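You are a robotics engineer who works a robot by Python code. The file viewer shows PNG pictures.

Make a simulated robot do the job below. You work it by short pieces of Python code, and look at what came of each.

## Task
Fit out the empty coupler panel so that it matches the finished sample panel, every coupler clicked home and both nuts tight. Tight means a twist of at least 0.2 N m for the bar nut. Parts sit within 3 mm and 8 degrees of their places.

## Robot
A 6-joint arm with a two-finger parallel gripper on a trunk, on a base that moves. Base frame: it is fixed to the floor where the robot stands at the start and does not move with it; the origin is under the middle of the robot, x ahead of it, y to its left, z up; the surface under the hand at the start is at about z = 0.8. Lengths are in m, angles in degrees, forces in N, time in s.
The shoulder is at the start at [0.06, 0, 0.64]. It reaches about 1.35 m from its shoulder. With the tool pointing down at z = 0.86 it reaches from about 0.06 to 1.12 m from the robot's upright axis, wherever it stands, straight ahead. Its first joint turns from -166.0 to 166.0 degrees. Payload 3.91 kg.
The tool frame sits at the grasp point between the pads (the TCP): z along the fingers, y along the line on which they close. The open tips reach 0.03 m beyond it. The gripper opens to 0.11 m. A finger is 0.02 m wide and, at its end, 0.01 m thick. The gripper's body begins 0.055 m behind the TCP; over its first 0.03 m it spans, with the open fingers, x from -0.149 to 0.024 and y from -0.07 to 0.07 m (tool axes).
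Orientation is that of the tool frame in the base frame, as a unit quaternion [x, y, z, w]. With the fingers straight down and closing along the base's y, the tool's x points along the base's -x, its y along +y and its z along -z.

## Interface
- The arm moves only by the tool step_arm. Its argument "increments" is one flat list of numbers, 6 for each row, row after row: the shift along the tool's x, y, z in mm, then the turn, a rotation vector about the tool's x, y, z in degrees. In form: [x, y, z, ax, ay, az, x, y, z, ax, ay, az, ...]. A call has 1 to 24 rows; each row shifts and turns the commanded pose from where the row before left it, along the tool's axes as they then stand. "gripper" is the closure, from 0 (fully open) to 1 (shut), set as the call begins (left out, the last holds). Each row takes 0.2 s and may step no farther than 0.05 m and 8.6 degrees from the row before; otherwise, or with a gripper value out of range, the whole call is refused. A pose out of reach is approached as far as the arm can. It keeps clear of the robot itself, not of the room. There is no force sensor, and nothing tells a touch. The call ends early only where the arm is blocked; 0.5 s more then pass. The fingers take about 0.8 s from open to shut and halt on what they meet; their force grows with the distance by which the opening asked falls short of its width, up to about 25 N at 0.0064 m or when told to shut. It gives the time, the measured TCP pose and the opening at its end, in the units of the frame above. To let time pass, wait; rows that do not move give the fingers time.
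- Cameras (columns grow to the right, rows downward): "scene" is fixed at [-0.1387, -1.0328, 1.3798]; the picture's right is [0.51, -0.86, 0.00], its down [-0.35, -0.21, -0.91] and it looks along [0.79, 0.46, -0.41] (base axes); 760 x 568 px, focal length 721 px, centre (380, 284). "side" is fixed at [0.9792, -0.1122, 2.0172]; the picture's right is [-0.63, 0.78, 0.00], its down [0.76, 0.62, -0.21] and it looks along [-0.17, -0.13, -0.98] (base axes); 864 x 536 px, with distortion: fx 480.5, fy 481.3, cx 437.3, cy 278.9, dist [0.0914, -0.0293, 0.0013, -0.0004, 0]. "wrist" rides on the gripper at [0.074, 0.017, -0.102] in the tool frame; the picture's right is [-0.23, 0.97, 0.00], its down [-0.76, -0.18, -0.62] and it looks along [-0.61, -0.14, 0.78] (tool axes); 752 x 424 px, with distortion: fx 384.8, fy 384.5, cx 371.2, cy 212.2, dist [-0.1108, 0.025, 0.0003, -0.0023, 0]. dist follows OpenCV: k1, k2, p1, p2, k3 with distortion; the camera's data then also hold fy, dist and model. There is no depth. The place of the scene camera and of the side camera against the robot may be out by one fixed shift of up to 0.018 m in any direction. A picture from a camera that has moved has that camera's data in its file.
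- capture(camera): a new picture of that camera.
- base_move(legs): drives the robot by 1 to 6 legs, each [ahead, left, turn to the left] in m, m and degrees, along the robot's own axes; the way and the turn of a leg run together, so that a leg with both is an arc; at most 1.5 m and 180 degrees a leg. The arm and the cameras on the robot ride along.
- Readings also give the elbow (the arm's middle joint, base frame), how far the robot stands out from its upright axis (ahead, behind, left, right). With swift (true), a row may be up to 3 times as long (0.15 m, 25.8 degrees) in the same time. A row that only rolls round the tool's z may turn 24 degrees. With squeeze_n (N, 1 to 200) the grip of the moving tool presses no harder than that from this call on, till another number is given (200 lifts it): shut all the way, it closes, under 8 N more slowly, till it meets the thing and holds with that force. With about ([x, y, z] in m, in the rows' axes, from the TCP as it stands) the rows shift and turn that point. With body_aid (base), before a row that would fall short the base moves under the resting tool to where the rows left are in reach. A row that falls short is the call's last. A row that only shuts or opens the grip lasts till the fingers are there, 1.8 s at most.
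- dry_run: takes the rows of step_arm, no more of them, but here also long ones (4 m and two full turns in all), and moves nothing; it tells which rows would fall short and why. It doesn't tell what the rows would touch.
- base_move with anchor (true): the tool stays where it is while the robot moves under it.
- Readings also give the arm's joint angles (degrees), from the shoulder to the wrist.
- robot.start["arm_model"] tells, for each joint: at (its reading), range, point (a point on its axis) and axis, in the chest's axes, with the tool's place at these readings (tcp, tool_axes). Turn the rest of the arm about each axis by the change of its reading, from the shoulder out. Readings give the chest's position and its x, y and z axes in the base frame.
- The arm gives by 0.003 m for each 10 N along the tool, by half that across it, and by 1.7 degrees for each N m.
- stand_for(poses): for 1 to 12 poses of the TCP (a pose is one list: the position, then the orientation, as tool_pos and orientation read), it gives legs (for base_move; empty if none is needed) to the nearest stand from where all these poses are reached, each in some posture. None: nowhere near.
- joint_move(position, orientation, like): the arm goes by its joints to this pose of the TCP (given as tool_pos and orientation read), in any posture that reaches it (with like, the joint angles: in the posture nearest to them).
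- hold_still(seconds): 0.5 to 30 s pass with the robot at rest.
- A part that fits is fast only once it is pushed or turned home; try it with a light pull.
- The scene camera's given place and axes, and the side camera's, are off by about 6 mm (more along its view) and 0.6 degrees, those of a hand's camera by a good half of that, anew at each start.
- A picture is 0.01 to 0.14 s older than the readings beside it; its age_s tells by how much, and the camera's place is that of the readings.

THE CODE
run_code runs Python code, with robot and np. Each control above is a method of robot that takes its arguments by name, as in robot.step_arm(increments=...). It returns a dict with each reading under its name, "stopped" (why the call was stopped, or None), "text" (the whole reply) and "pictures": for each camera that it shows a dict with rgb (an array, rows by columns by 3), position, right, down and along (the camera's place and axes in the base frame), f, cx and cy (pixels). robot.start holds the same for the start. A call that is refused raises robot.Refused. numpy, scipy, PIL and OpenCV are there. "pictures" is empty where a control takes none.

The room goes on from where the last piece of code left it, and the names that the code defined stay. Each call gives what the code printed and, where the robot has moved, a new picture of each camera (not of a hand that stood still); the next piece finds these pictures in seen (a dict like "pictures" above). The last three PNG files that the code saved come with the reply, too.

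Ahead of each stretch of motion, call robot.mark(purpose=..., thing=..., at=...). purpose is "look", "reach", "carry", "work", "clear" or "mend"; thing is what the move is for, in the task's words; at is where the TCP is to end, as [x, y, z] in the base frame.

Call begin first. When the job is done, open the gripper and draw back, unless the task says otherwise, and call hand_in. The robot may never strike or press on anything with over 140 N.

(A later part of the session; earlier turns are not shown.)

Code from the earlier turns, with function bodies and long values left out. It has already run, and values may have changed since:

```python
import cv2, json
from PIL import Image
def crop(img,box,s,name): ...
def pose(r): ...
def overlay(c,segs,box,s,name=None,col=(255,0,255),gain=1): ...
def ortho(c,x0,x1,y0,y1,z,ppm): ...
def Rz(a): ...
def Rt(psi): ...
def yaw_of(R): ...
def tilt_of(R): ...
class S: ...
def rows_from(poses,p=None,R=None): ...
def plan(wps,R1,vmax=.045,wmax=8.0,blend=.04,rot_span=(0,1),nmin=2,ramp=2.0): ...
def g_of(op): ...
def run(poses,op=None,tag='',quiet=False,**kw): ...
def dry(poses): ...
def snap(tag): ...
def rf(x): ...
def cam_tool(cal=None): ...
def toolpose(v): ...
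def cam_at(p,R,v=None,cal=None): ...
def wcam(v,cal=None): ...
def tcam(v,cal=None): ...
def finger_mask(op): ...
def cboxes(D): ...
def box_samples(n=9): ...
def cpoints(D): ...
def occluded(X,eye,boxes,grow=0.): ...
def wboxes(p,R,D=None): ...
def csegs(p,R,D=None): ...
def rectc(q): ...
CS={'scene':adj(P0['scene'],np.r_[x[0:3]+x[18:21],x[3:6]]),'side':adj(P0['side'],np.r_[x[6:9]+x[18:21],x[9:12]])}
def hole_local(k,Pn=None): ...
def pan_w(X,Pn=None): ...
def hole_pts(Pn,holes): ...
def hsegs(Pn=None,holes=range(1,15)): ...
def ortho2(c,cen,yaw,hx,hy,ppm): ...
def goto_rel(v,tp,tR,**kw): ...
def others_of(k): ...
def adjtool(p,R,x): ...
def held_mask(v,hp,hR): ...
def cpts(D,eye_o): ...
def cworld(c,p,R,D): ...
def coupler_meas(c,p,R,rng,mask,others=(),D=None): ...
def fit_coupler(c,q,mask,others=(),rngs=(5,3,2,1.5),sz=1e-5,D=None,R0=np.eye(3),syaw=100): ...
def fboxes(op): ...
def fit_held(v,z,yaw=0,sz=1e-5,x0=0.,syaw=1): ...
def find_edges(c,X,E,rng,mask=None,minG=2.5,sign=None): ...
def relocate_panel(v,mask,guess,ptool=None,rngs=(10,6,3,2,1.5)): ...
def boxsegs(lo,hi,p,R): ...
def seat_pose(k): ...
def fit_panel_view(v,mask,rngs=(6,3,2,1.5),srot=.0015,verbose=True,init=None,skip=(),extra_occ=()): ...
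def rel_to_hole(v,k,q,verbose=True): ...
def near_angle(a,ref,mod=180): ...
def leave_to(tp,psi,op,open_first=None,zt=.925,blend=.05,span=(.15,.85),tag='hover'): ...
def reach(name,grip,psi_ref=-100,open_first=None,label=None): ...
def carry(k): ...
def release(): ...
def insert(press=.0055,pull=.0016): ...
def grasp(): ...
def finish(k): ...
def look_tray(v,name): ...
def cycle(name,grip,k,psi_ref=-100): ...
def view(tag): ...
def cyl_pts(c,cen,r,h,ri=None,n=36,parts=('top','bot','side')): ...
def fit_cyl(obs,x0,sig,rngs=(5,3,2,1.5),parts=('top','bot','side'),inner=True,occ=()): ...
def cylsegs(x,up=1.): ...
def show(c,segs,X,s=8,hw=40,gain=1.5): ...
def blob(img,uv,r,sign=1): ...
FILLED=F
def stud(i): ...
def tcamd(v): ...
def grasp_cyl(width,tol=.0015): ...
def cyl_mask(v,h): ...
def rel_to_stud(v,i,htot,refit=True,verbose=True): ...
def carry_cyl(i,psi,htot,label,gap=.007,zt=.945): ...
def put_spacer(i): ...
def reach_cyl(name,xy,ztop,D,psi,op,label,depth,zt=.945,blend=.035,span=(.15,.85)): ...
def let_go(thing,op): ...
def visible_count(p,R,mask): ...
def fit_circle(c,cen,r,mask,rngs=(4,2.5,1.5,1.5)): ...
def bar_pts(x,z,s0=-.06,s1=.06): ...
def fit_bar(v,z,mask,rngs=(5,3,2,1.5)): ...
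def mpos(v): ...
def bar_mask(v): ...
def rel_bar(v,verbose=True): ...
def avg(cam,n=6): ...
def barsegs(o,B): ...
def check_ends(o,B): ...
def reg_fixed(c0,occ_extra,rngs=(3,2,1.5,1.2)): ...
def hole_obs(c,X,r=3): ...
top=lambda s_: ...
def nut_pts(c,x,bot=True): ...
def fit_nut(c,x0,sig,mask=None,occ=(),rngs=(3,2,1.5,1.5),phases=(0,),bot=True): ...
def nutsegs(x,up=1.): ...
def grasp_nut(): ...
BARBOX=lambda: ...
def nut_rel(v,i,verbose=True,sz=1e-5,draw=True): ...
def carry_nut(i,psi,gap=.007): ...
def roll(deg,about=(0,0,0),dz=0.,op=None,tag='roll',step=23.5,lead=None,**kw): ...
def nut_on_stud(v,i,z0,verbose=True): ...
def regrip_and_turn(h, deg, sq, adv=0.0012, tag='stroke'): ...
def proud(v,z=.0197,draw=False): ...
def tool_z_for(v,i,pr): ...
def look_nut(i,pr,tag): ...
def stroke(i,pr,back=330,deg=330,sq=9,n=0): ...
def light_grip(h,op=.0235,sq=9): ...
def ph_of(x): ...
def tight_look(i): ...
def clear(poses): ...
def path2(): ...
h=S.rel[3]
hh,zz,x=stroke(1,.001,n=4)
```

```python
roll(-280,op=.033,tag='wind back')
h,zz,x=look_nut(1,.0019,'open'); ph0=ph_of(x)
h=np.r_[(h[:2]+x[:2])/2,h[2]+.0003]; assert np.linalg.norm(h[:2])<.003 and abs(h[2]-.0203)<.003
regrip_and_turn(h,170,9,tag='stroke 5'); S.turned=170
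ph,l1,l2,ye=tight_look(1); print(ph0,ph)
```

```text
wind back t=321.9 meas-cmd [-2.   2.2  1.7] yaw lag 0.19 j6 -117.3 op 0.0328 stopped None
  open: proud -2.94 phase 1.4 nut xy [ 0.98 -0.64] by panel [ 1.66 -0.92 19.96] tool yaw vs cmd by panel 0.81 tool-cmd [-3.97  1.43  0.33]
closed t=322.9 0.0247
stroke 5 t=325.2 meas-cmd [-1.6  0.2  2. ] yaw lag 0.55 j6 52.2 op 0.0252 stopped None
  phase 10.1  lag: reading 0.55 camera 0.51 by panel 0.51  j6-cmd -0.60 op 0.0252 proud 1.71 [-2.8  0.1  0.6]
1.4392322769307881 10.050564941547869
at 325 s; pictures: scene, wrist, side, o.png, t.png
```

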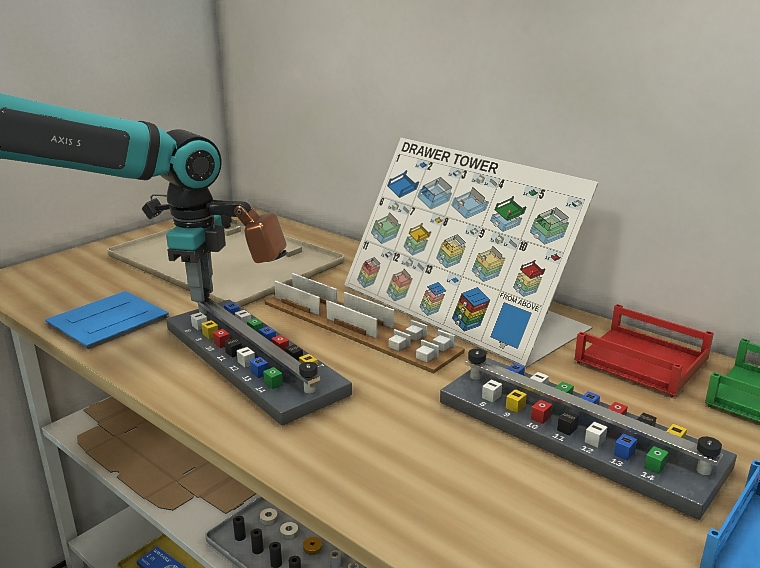

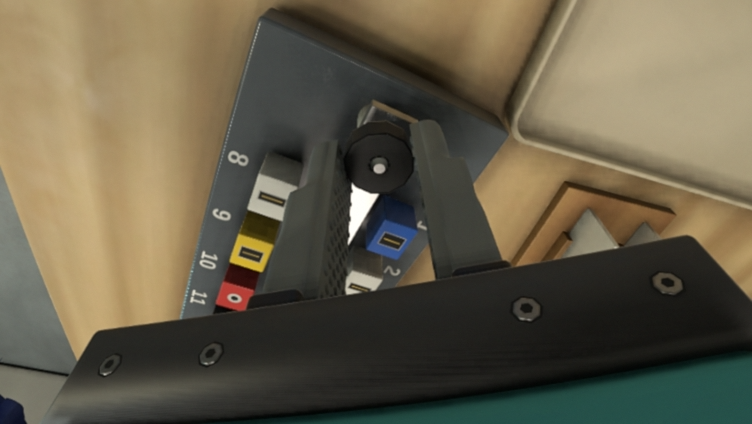

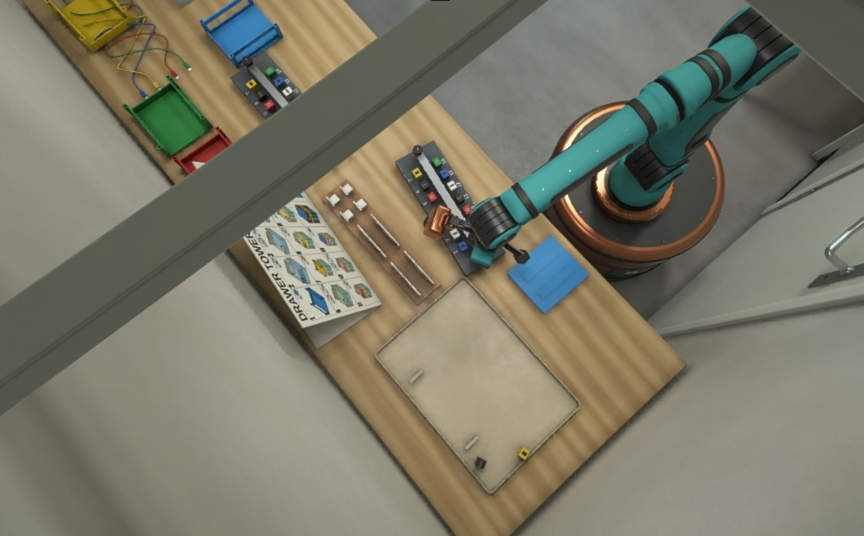

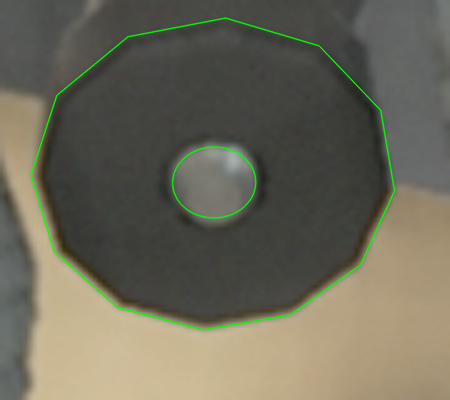

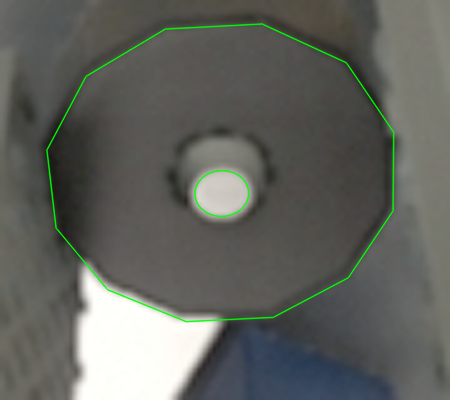

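```python
res=[]; last=ph; good=0
for k in range(4):
    roll(7,tag='nip',**(dict(gripper=1.0,squeeze_n=200) if False else {})) if k else None
    if k==0:
        r=robot.step_arm(increments=[0.]*6+[0,0,0,0,0,7.],gripper=1.0,squeeze_n=200); S.R=S.R@Rz(7); S.last=r; print(r['t'],r['opening'],r['stopped'])
    ph,l1,l2,ye=tight_look(1); res.append((ph,l1,l2,ye))
    slip=(ph-last+15)%30-15; last=ph
    if (l1+l2)/2>.85 or abs(ye-(l1+l2)/2)>.5 or (k and abs(slip)>2.5): break
print(np.round(res,2))
```

```text
326.0 0.0244 None
  phase 10.4  lag: reading 0.61 camera 0.55 by panel 0.56  j6-cmd -0.70 op 0.0244 proud 1.67 [-2.9  0.   0.7]
nip t=326.6 meas-cmd [-1.9  0.1  2. ] yaw lag 0.46 j6 66.2 op 0.0244 stopped None
  phase 10.4  lag: reading 0.46 camera 0.51 by panel 0.53  j6-cmd -0.60 op 0.0244 proud 1.23 [-3.2 -0.3  0.4]
nip t=327.2 meas-cmd [-2.   0.1  2. ] yaw lag 0.57 j6 73.1 op 0.0244 stopped None
  phase 10.1  lag: reading 0.57 camera 0.61 by panel 0.62  j6-cmd -0.70 op 0.0244 proud -2.38 [ 1.  -0.   2.5]
nip t=327.8 meas-cmd [-2.1  0.1  2. ] yaw lag 0.51 j6 80.1 op 0.0244 stopped None
  phase 10.7  lag: reading 0.51 camera 0.61 by panel 0.61  j6-cmd -0.60 op 0.0244 proud -1.11 [-1.8  0.2  1.6]
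[[10.38  0.61  0.55  0.56]
 [10.42  0.46  0.51  0.53]
 [10.14  0.57  0.61  0.62]
 [10.67  0.51  0.61  0.61]]
at 328 s; pictures: scene, wrist, side, t.png
```

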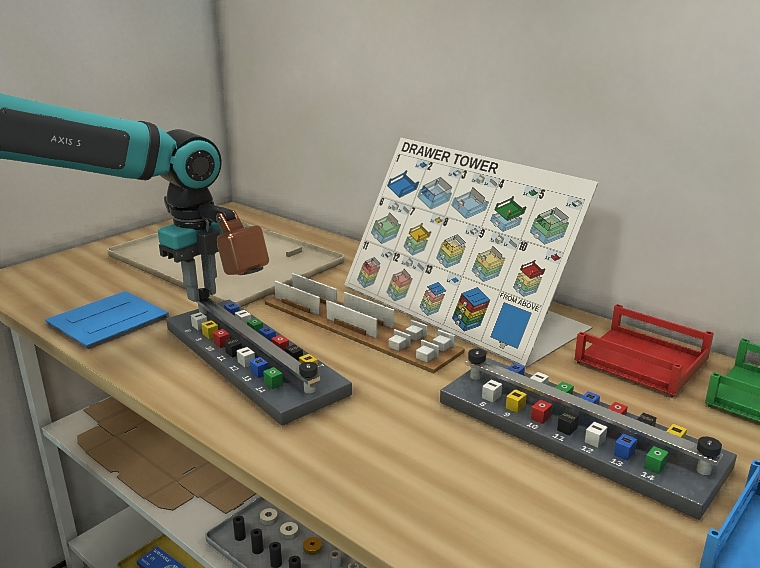

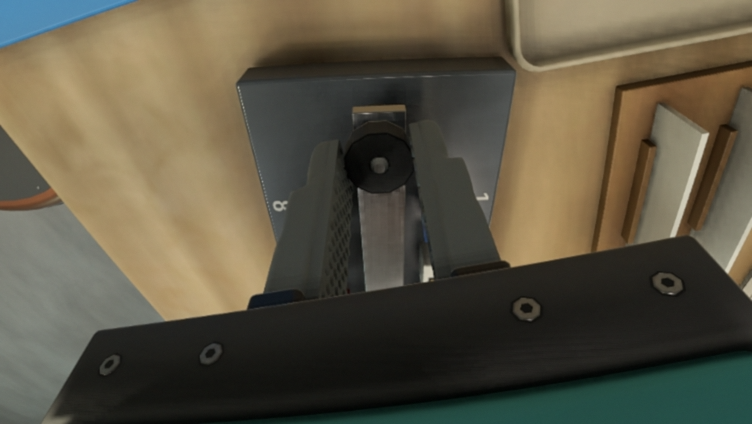

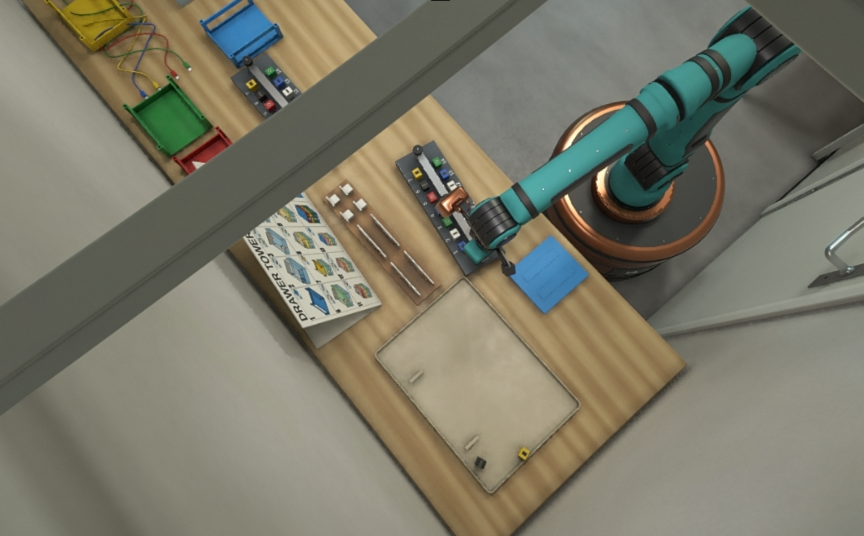

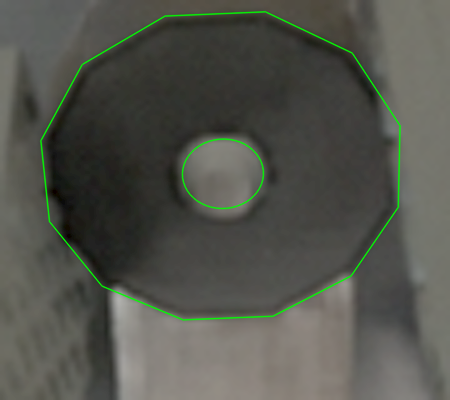

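```python
def far_end():
    g=avg('scene',3).astype(np.float32).mean(2); return g[362:426,250:356]
ref_end=far_end()
def panel_shift():
    W=np.eye(2,3,dtype=np.float32)
    _,W=cv2.findTransformECC(ref_end,far_end(),W,cv2.MOTION_TRANSLATION,(3,60,1e-5),None,3); return W[:,2]
res=[]
for k in range(6):
    roll(12,tag='nip')
    ph,l1,l2,ye=tight_look(1); sh=panel_shift(); res.append((ph,l1,l2,ye,*sh))
    slip=(ph-last+15)%30-15; last=ph
    if (l1+l2)/2>1.0 or np.hypot(*sh)>1.0 or abs(slip)>2.5: break
print(np.round(res,2))
```

```text
nip t=328.4 meas-cmd [-2.4  1.3  1.8] yaw lag 0.40 j6 92.2 op 0.0244 stopped None
  phase 10.6  lag: reading 0.40 camera 0.38 by panel 0.38  j6-cmd -0.60 op 0.0244 proud 2.48 [-2.8  1.1  2.3]
nip t=329.1 meas-cmd [-2.4  1.5  1.8] yaw lag 0.72 j6 104.1 op 0.0242 stopped None
  phase 9.5  lag: reading 0.72 camera 0.75 by panel 0.76  j6-cmd -0.80 op 0.0242 proud 1.77 [-4.3 -0.3  0.2]
nip t=329.7 meas-cmd [-2.4  1.8  1.8] yaw lag 0.77 j6 116.1 op 0.0243 stopped None
  phase 8.6  lag: reading 0.77 camera 0.72 by panel 0.80  j6-cmd -0.80 op 0.0243 proud 1.63 [-3.6  0.7  1. ]
nip t=330.4 meas-cmd [-1.9  1.8  2. ] yaw lag 0.63 j6 128.2 op 0.0252 stopped None
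  phase -1.7  lag: reading 0.63 camera 0.63 by panel 0.77  j6-cmd -0.70 op 0.0252 proud 1.77 [-3.9  0.8  1. ]
[[10.57  0.4   0.38  0.38  0.01 -0.01]
 [ 9.55  0.72  0.75  0.76  0.   -0.01]
 [ 8.61  0.77  0.72  0.8  -0.01 -0.  ]
 [-1.74  0.63  0.63  0.77 -0.01  0.01]]
at 330 s; pictures: scene, wrist, side, t.png
```

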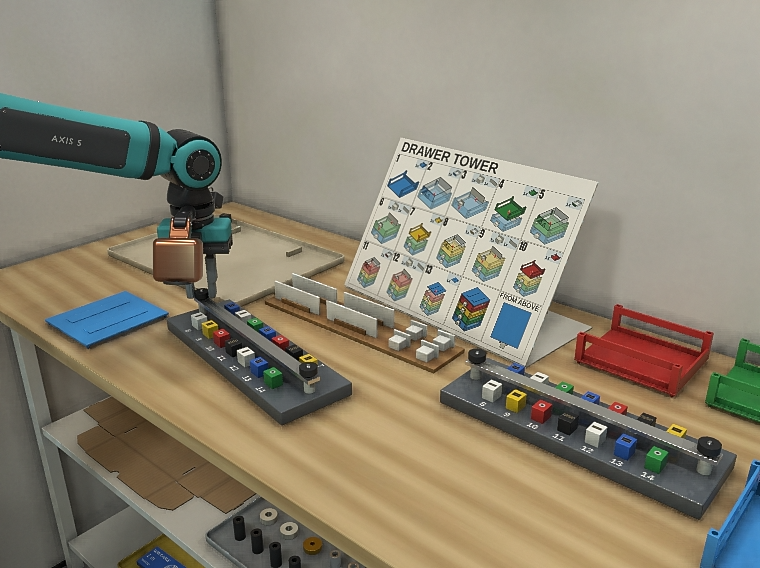

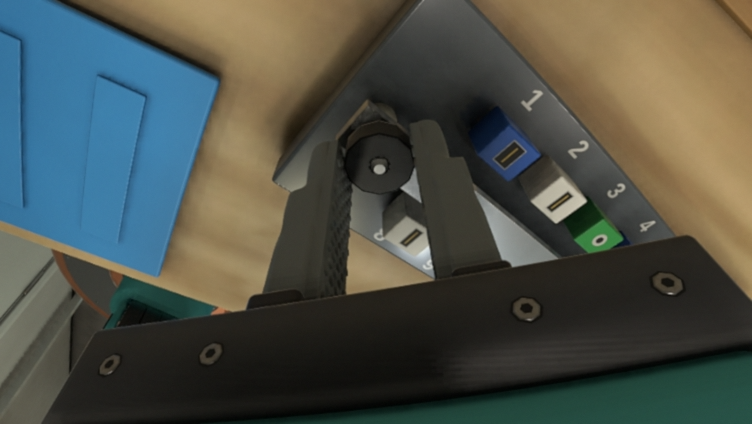

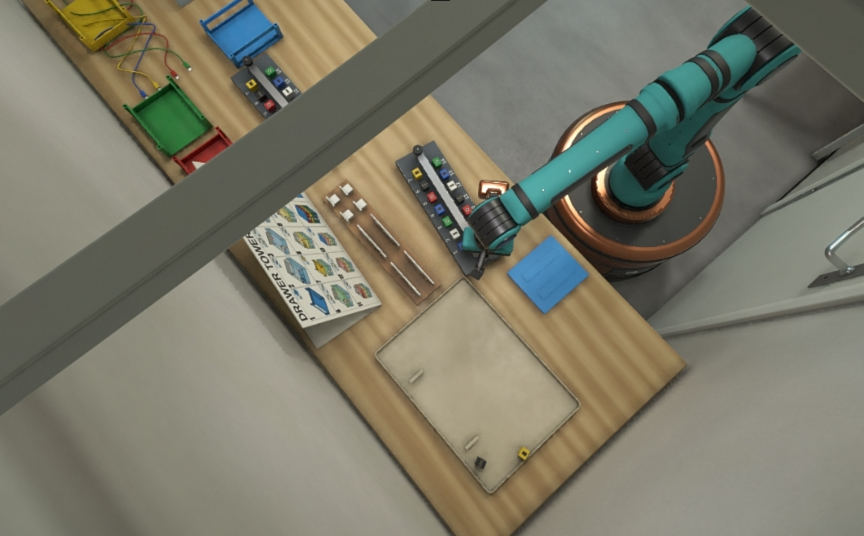

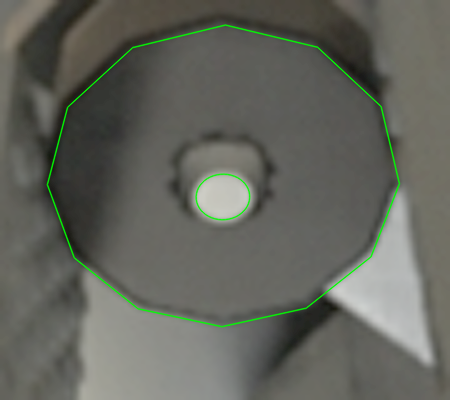

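```python
def lags(n=4):
    o=[]
    for i in range(n):
        v=snap('lag'); o.append([(yaw_of(v['R'])-yaw_of(S.R)+180)%360-180,(yaw_of(toolpose(v)[1])-yaw_of(S.R)+180)%360-180])
    return np.mean(o,0),v
l0,v0=lags(2); im0=avg('wrist',8); j0=S.last['joint angles']
let_go('bar nut',.036)
l1,v1=lags(2); im1=avg('wrist',8)
print(l0,l1,j0,S.last['joint angles'],S.last['opening'])
a=tight_look(1)
for v in (v0,v1):
    p,R,_=fit_panel_view(v,cyl_mask(v,np.array([0,0,.02,.0135,.016,.003])),extra_occ=BARBOX(),srot=.02); print('yaw by panel',(yaw_of(R)-yaw_of(S.R)+180)%360-180,np.round((p-S.p)*1e3,2),np.round(tilt_of(R),2))
```

```text
[0.6305 0.6254] [-0.0934  0.0426] [19.1, 6.3, 0.0, 102.5, 0.2, 71.3, 128.2] [19.1, 6.3, 0.0, 102.5, 0.2, 71.3, 128.8] 0.0358
  phase -2.6  lag: reading -0.09 camera 0.04 by panel 0.09  j6-cmd -0.10 op 0.0358 proud 1.73 [-3.6  0.3  1.3]
  panel fit d [-2.9 -0.5 -0.9 -2.9 -3.4  4.9] med 0.10 holes 0 couplers 178
yaw by panel 0.9088775257336863 [-4.22  0.93  0.86] [0.13 0.04]
  panel fit d [-2.4  1.3 -1.  -2.4  4.1  0.7] med 0.09 holes 0 couplers 172
yaw by panel 0.08320911439349743 [-3.42  0.42  1.11] [0.18 0.41]
at 331 s; pictures: scene, wrist, side, t.png
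```

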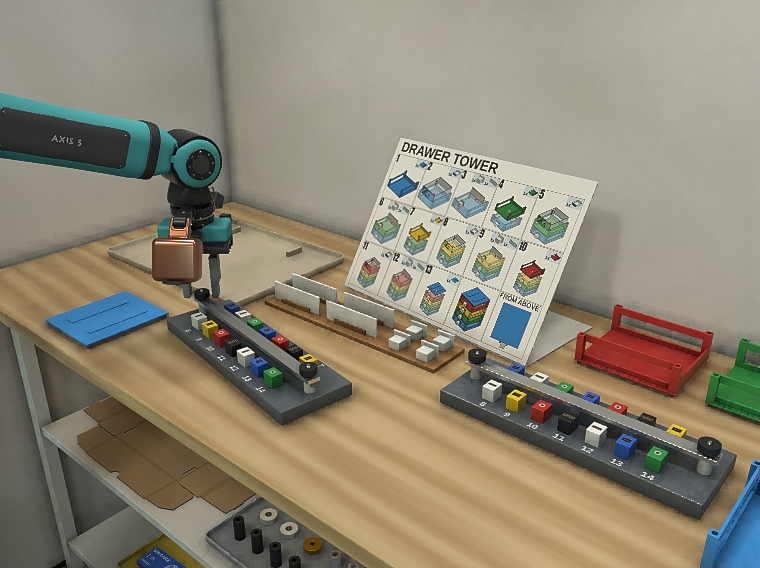

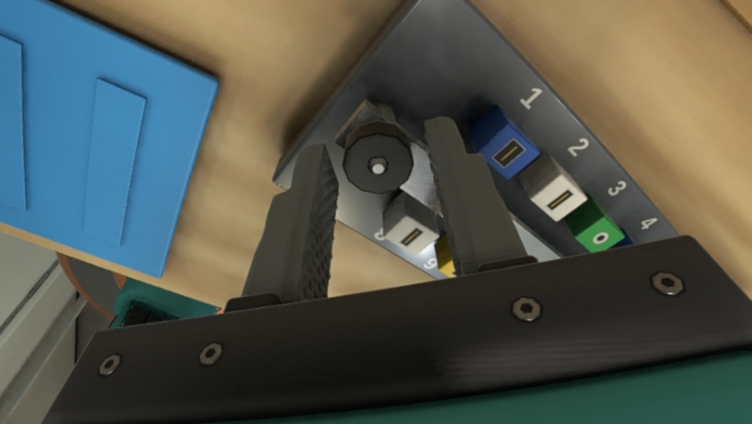

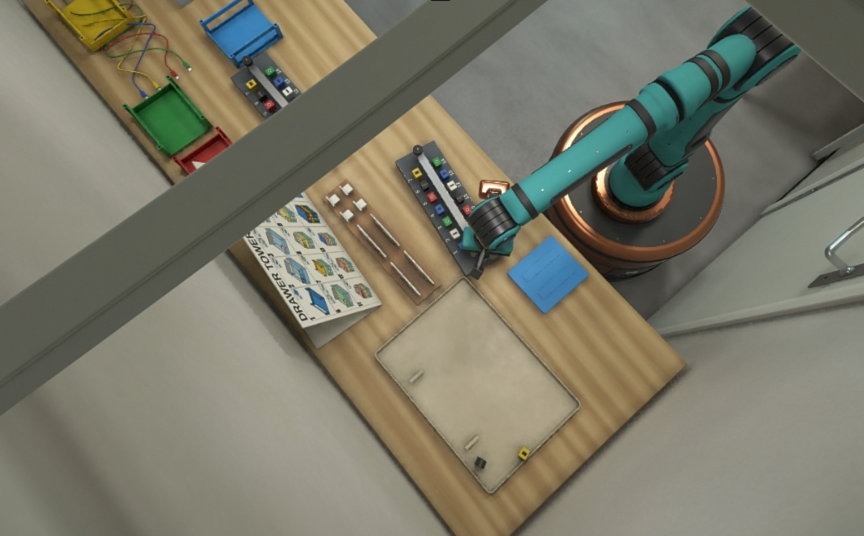

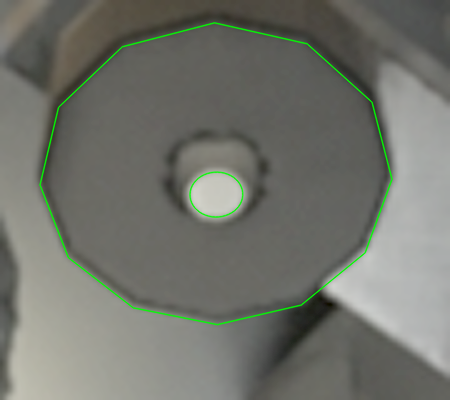

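```python
tp=np.array([.60,-.12,1.03])
robot.mark(purpose='clear',thing='coupler panel',at=[float(a) for a in tp])
ps=plan([np.r_[S.p[:2],.97],tp],S.R,blend=.05)
run(ps,op=.11,tag='draw back')
sc=avg('scene',8); sd=avg('side',8)
crop(sc,(155,280,365,430),5,'a.png'); crop(sc,(430,340,745,525),4,'b.png'); crop(sd,(380,125,520,290),6,'c.png')
```

```text
draw back t=333.2 n=7 pos [ 0.5976 -0.1198  1.0311] meas-cmd mm [-2.4  0.2  1.1] yaw -148.06 (cmd -148.00) tilt [-0.03  0.11] op 0.1096 stopped None
at 333 s; pictures: scene, wrist, side, a.png, b.png, c.png
```

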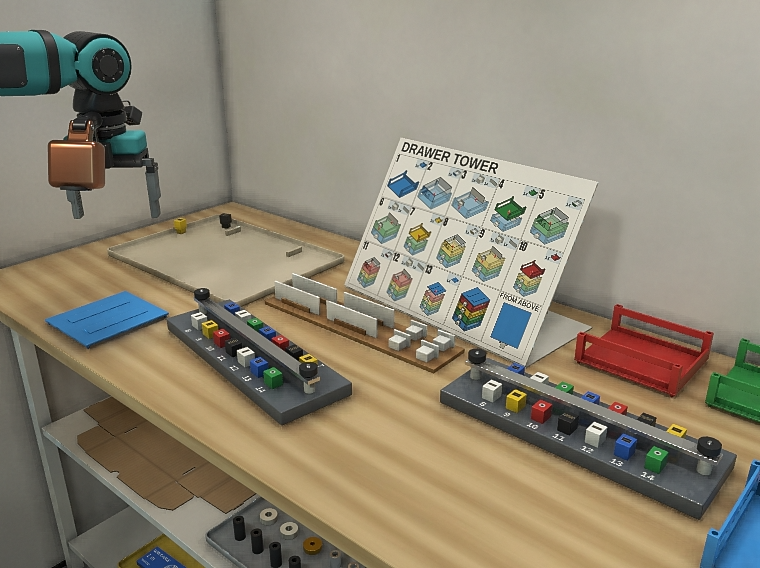

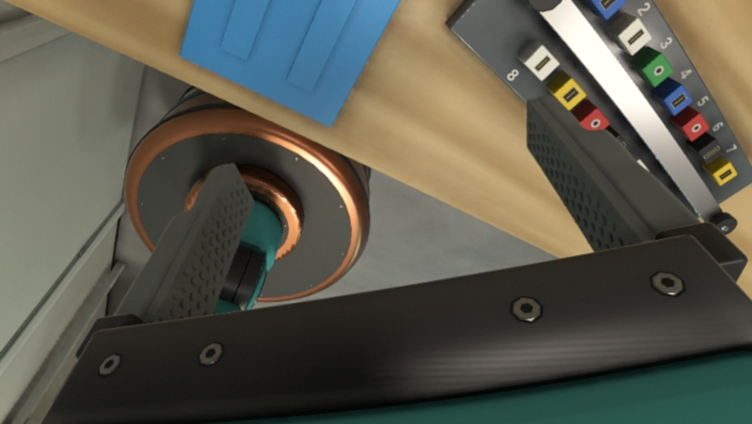

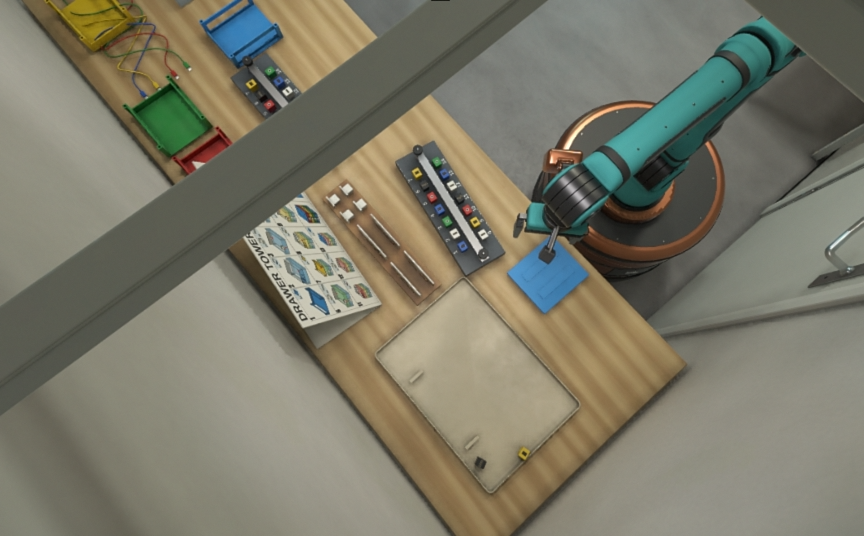

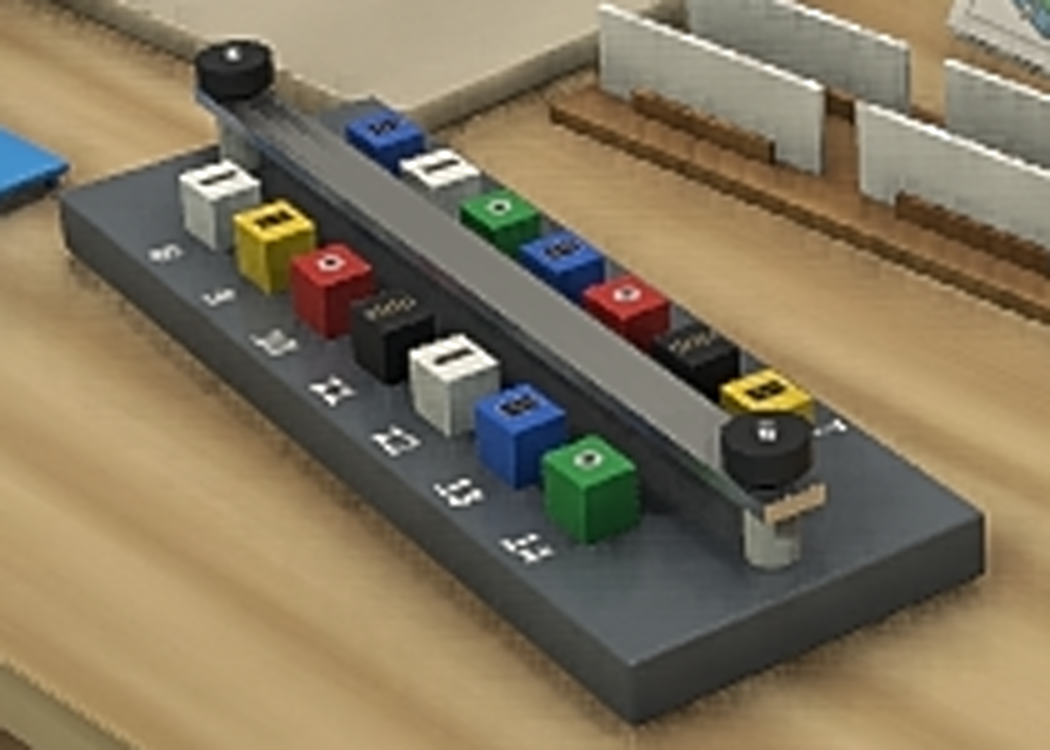

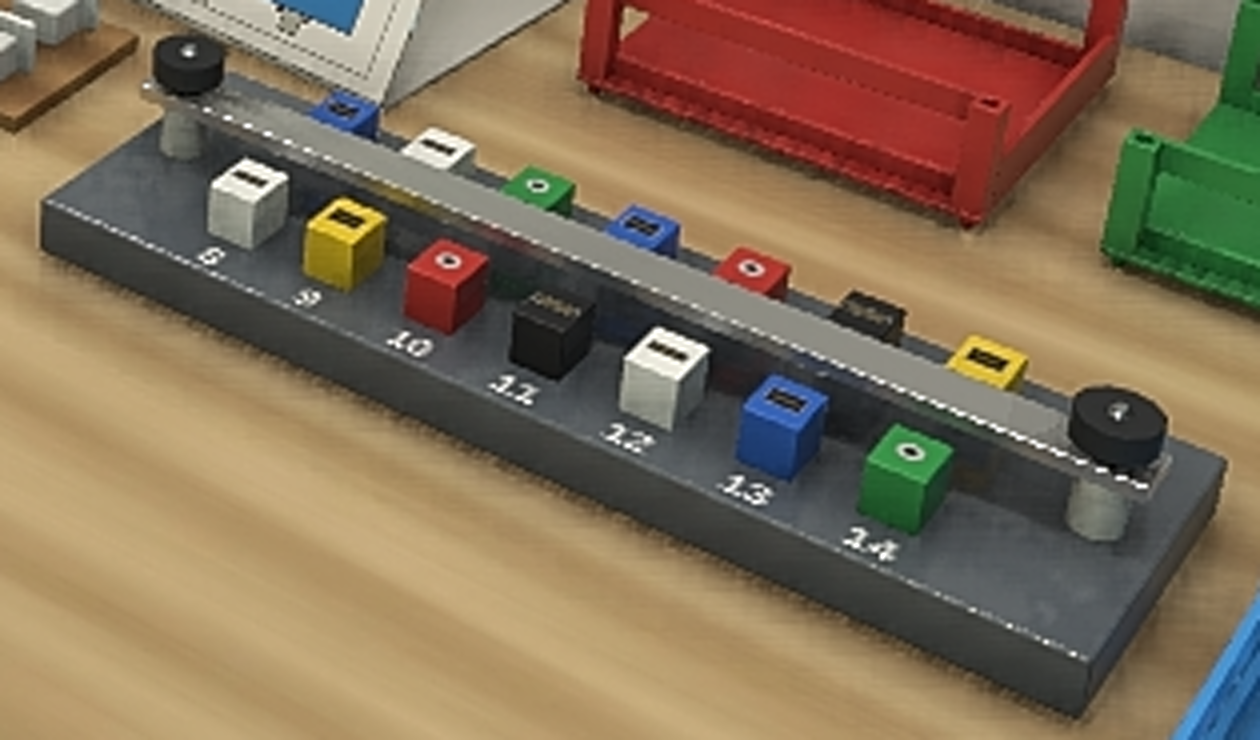

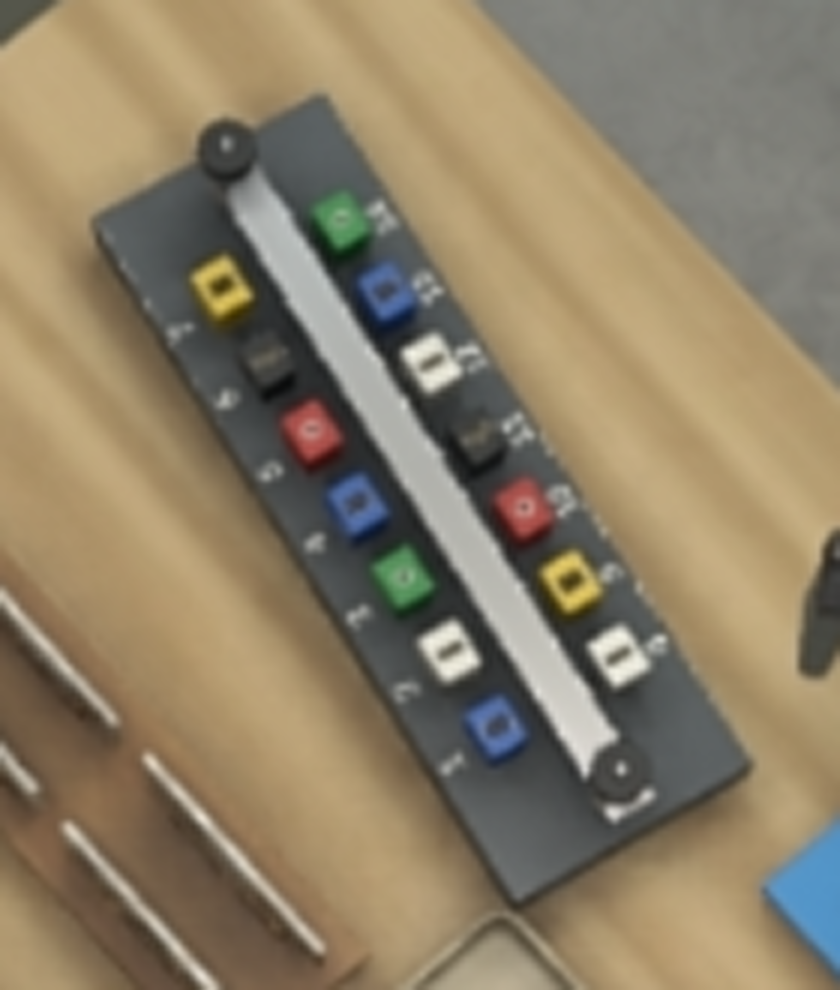

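```python
st=robot.start['pictures']
out=[]
for cam,now in (('scene',sc),('side',sd)):
    a=cv2.GaussianBlur(st[cam]['rgb'].astype(np.float32),(0,0),1); b=cv2.GaussianBlur(now.astype(np.float32),(0,0),1)
    b*=np.median(a.reshape(-1,3)/np.maximum(b.reshape(-1,3),1),0)
    d=np.abs(a-b).max(2); o=(now*.6).astype(np.uint8); o[d>22]=(255,0,255); out.append(o)
Image.fromarray(out[0]).save('a.png'); Image.fromarray(out[1]).save('b.png')
c=dict(CS['scene']); c['rgb']=sc
segs=[s_ for k in FILLED for s_ in csegs(*seat_pose(k))[:12]]+[s_ for i in (1,2) for s_ in cylsegs(np.r_[stud(i)-[0,0,.0019],.013,.009,.003])]
Image.fromarray(overlay(c,segs,(155,280,365,430),6,col=(0,255,0),gain=1.3)).save('c.png')
```

```text
at 333 s; pictures: a.png, b.png, c.png
```

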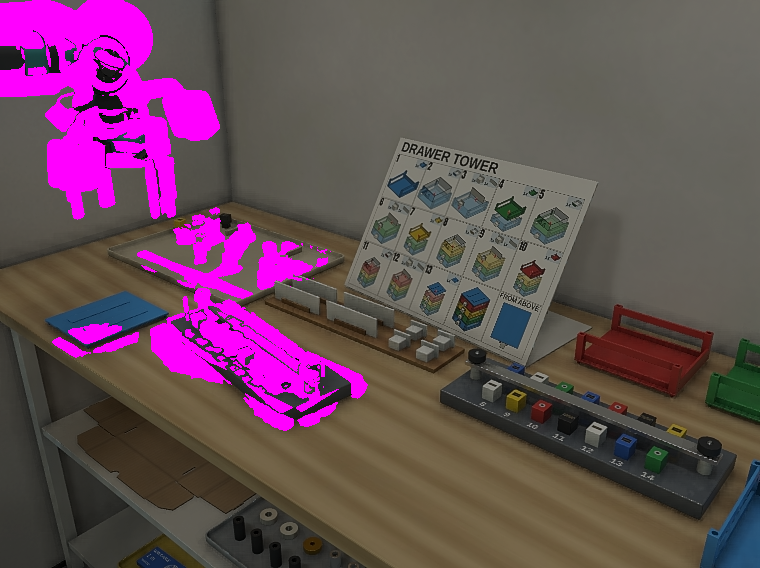

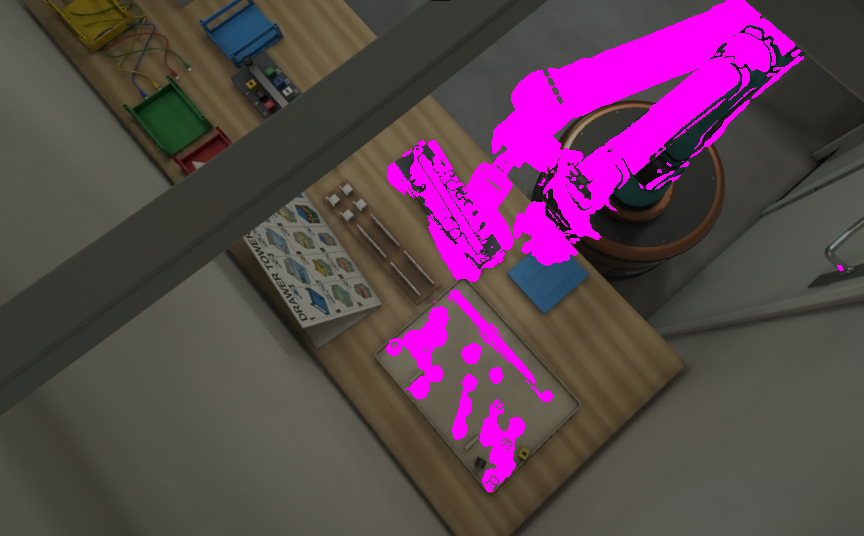

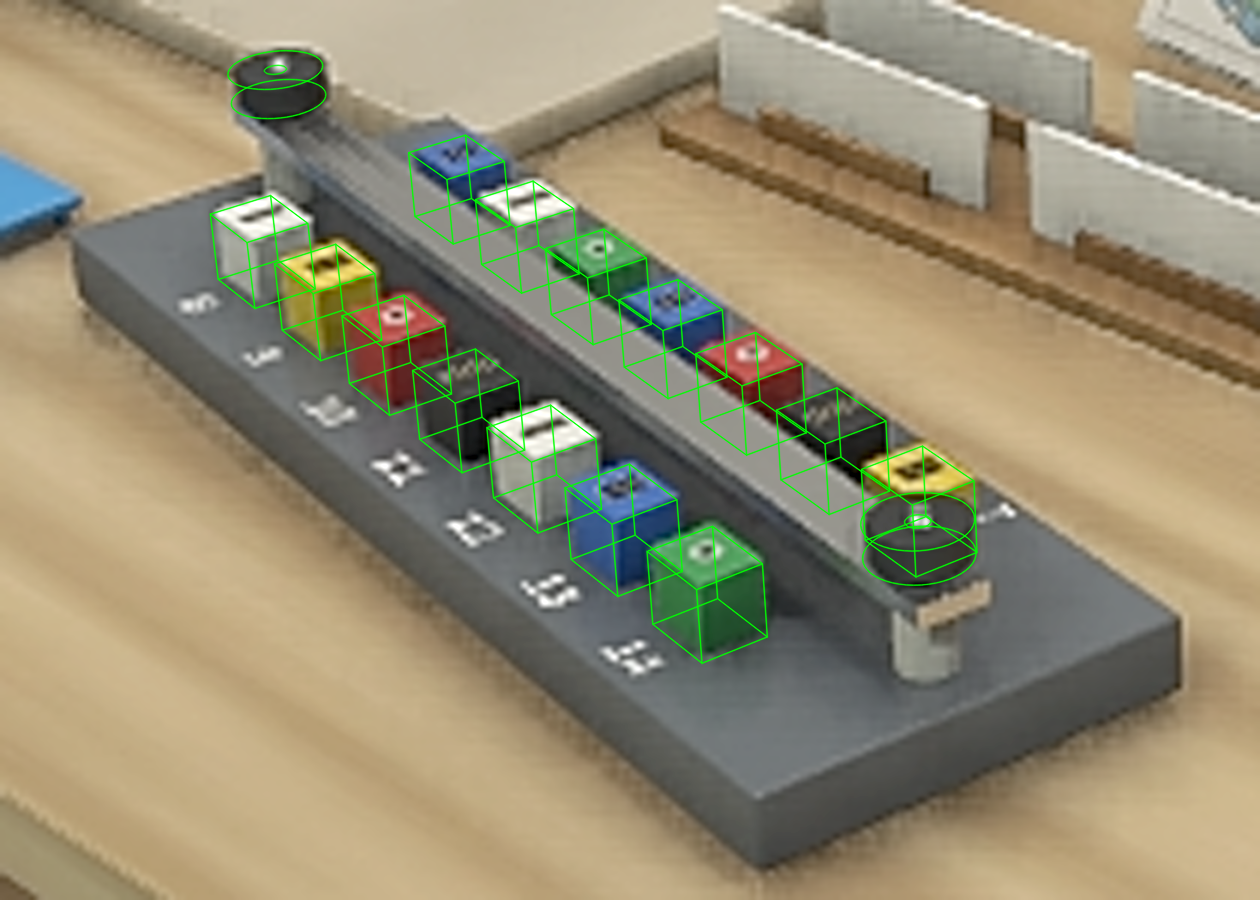

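```python
A=st['scene']['rgb'][270:380,20:200]; B=sc[270:380,20:200]
Image.fromarray(cv2.resize(np.vstack([A,B]),None,fx=5,fy=5,interpolation=cv2.INTER_CUBIC)).save('a.png')
A=st['side']['rgb'][220:330,490:610]; B=sd[220:330,490:610]
Image.fromarray(cv2.resize(np.hstack([A,B]),None,fx=5,fy=5,interpolation=cv2.INTER_CUBIC)).save('b.png')
```

```text
at 333 s; pictures: a.png, b.png
```

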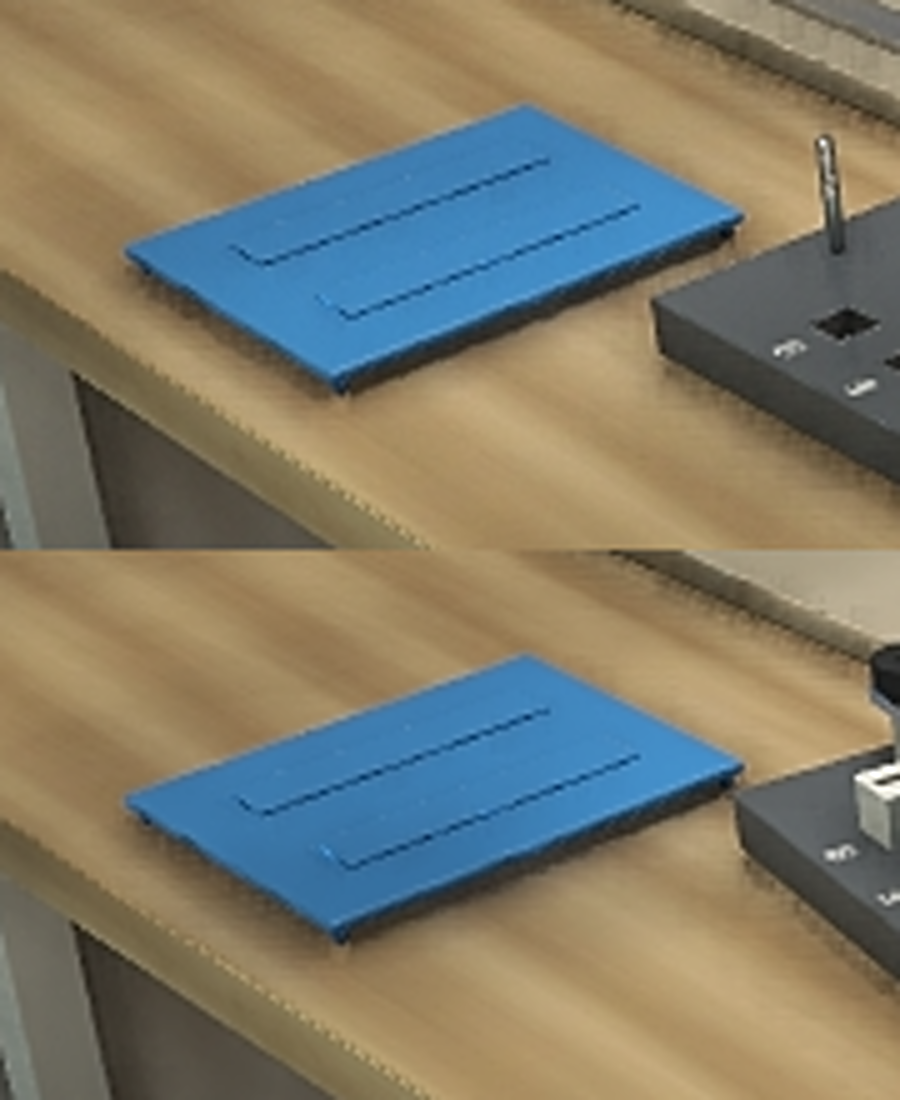

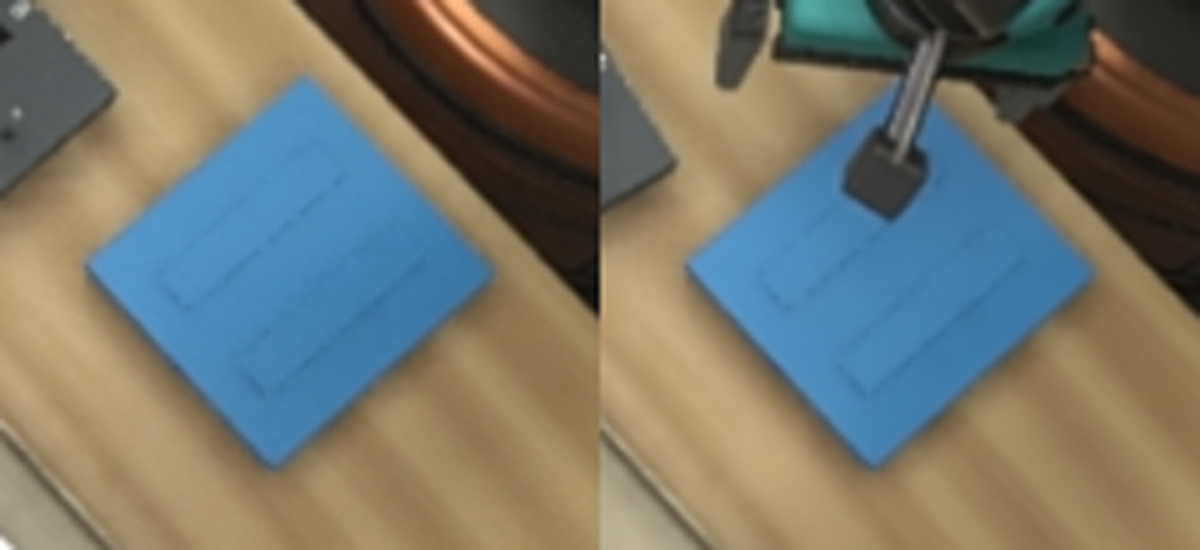

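Request:
hand_in()

```text
Handed in.
```

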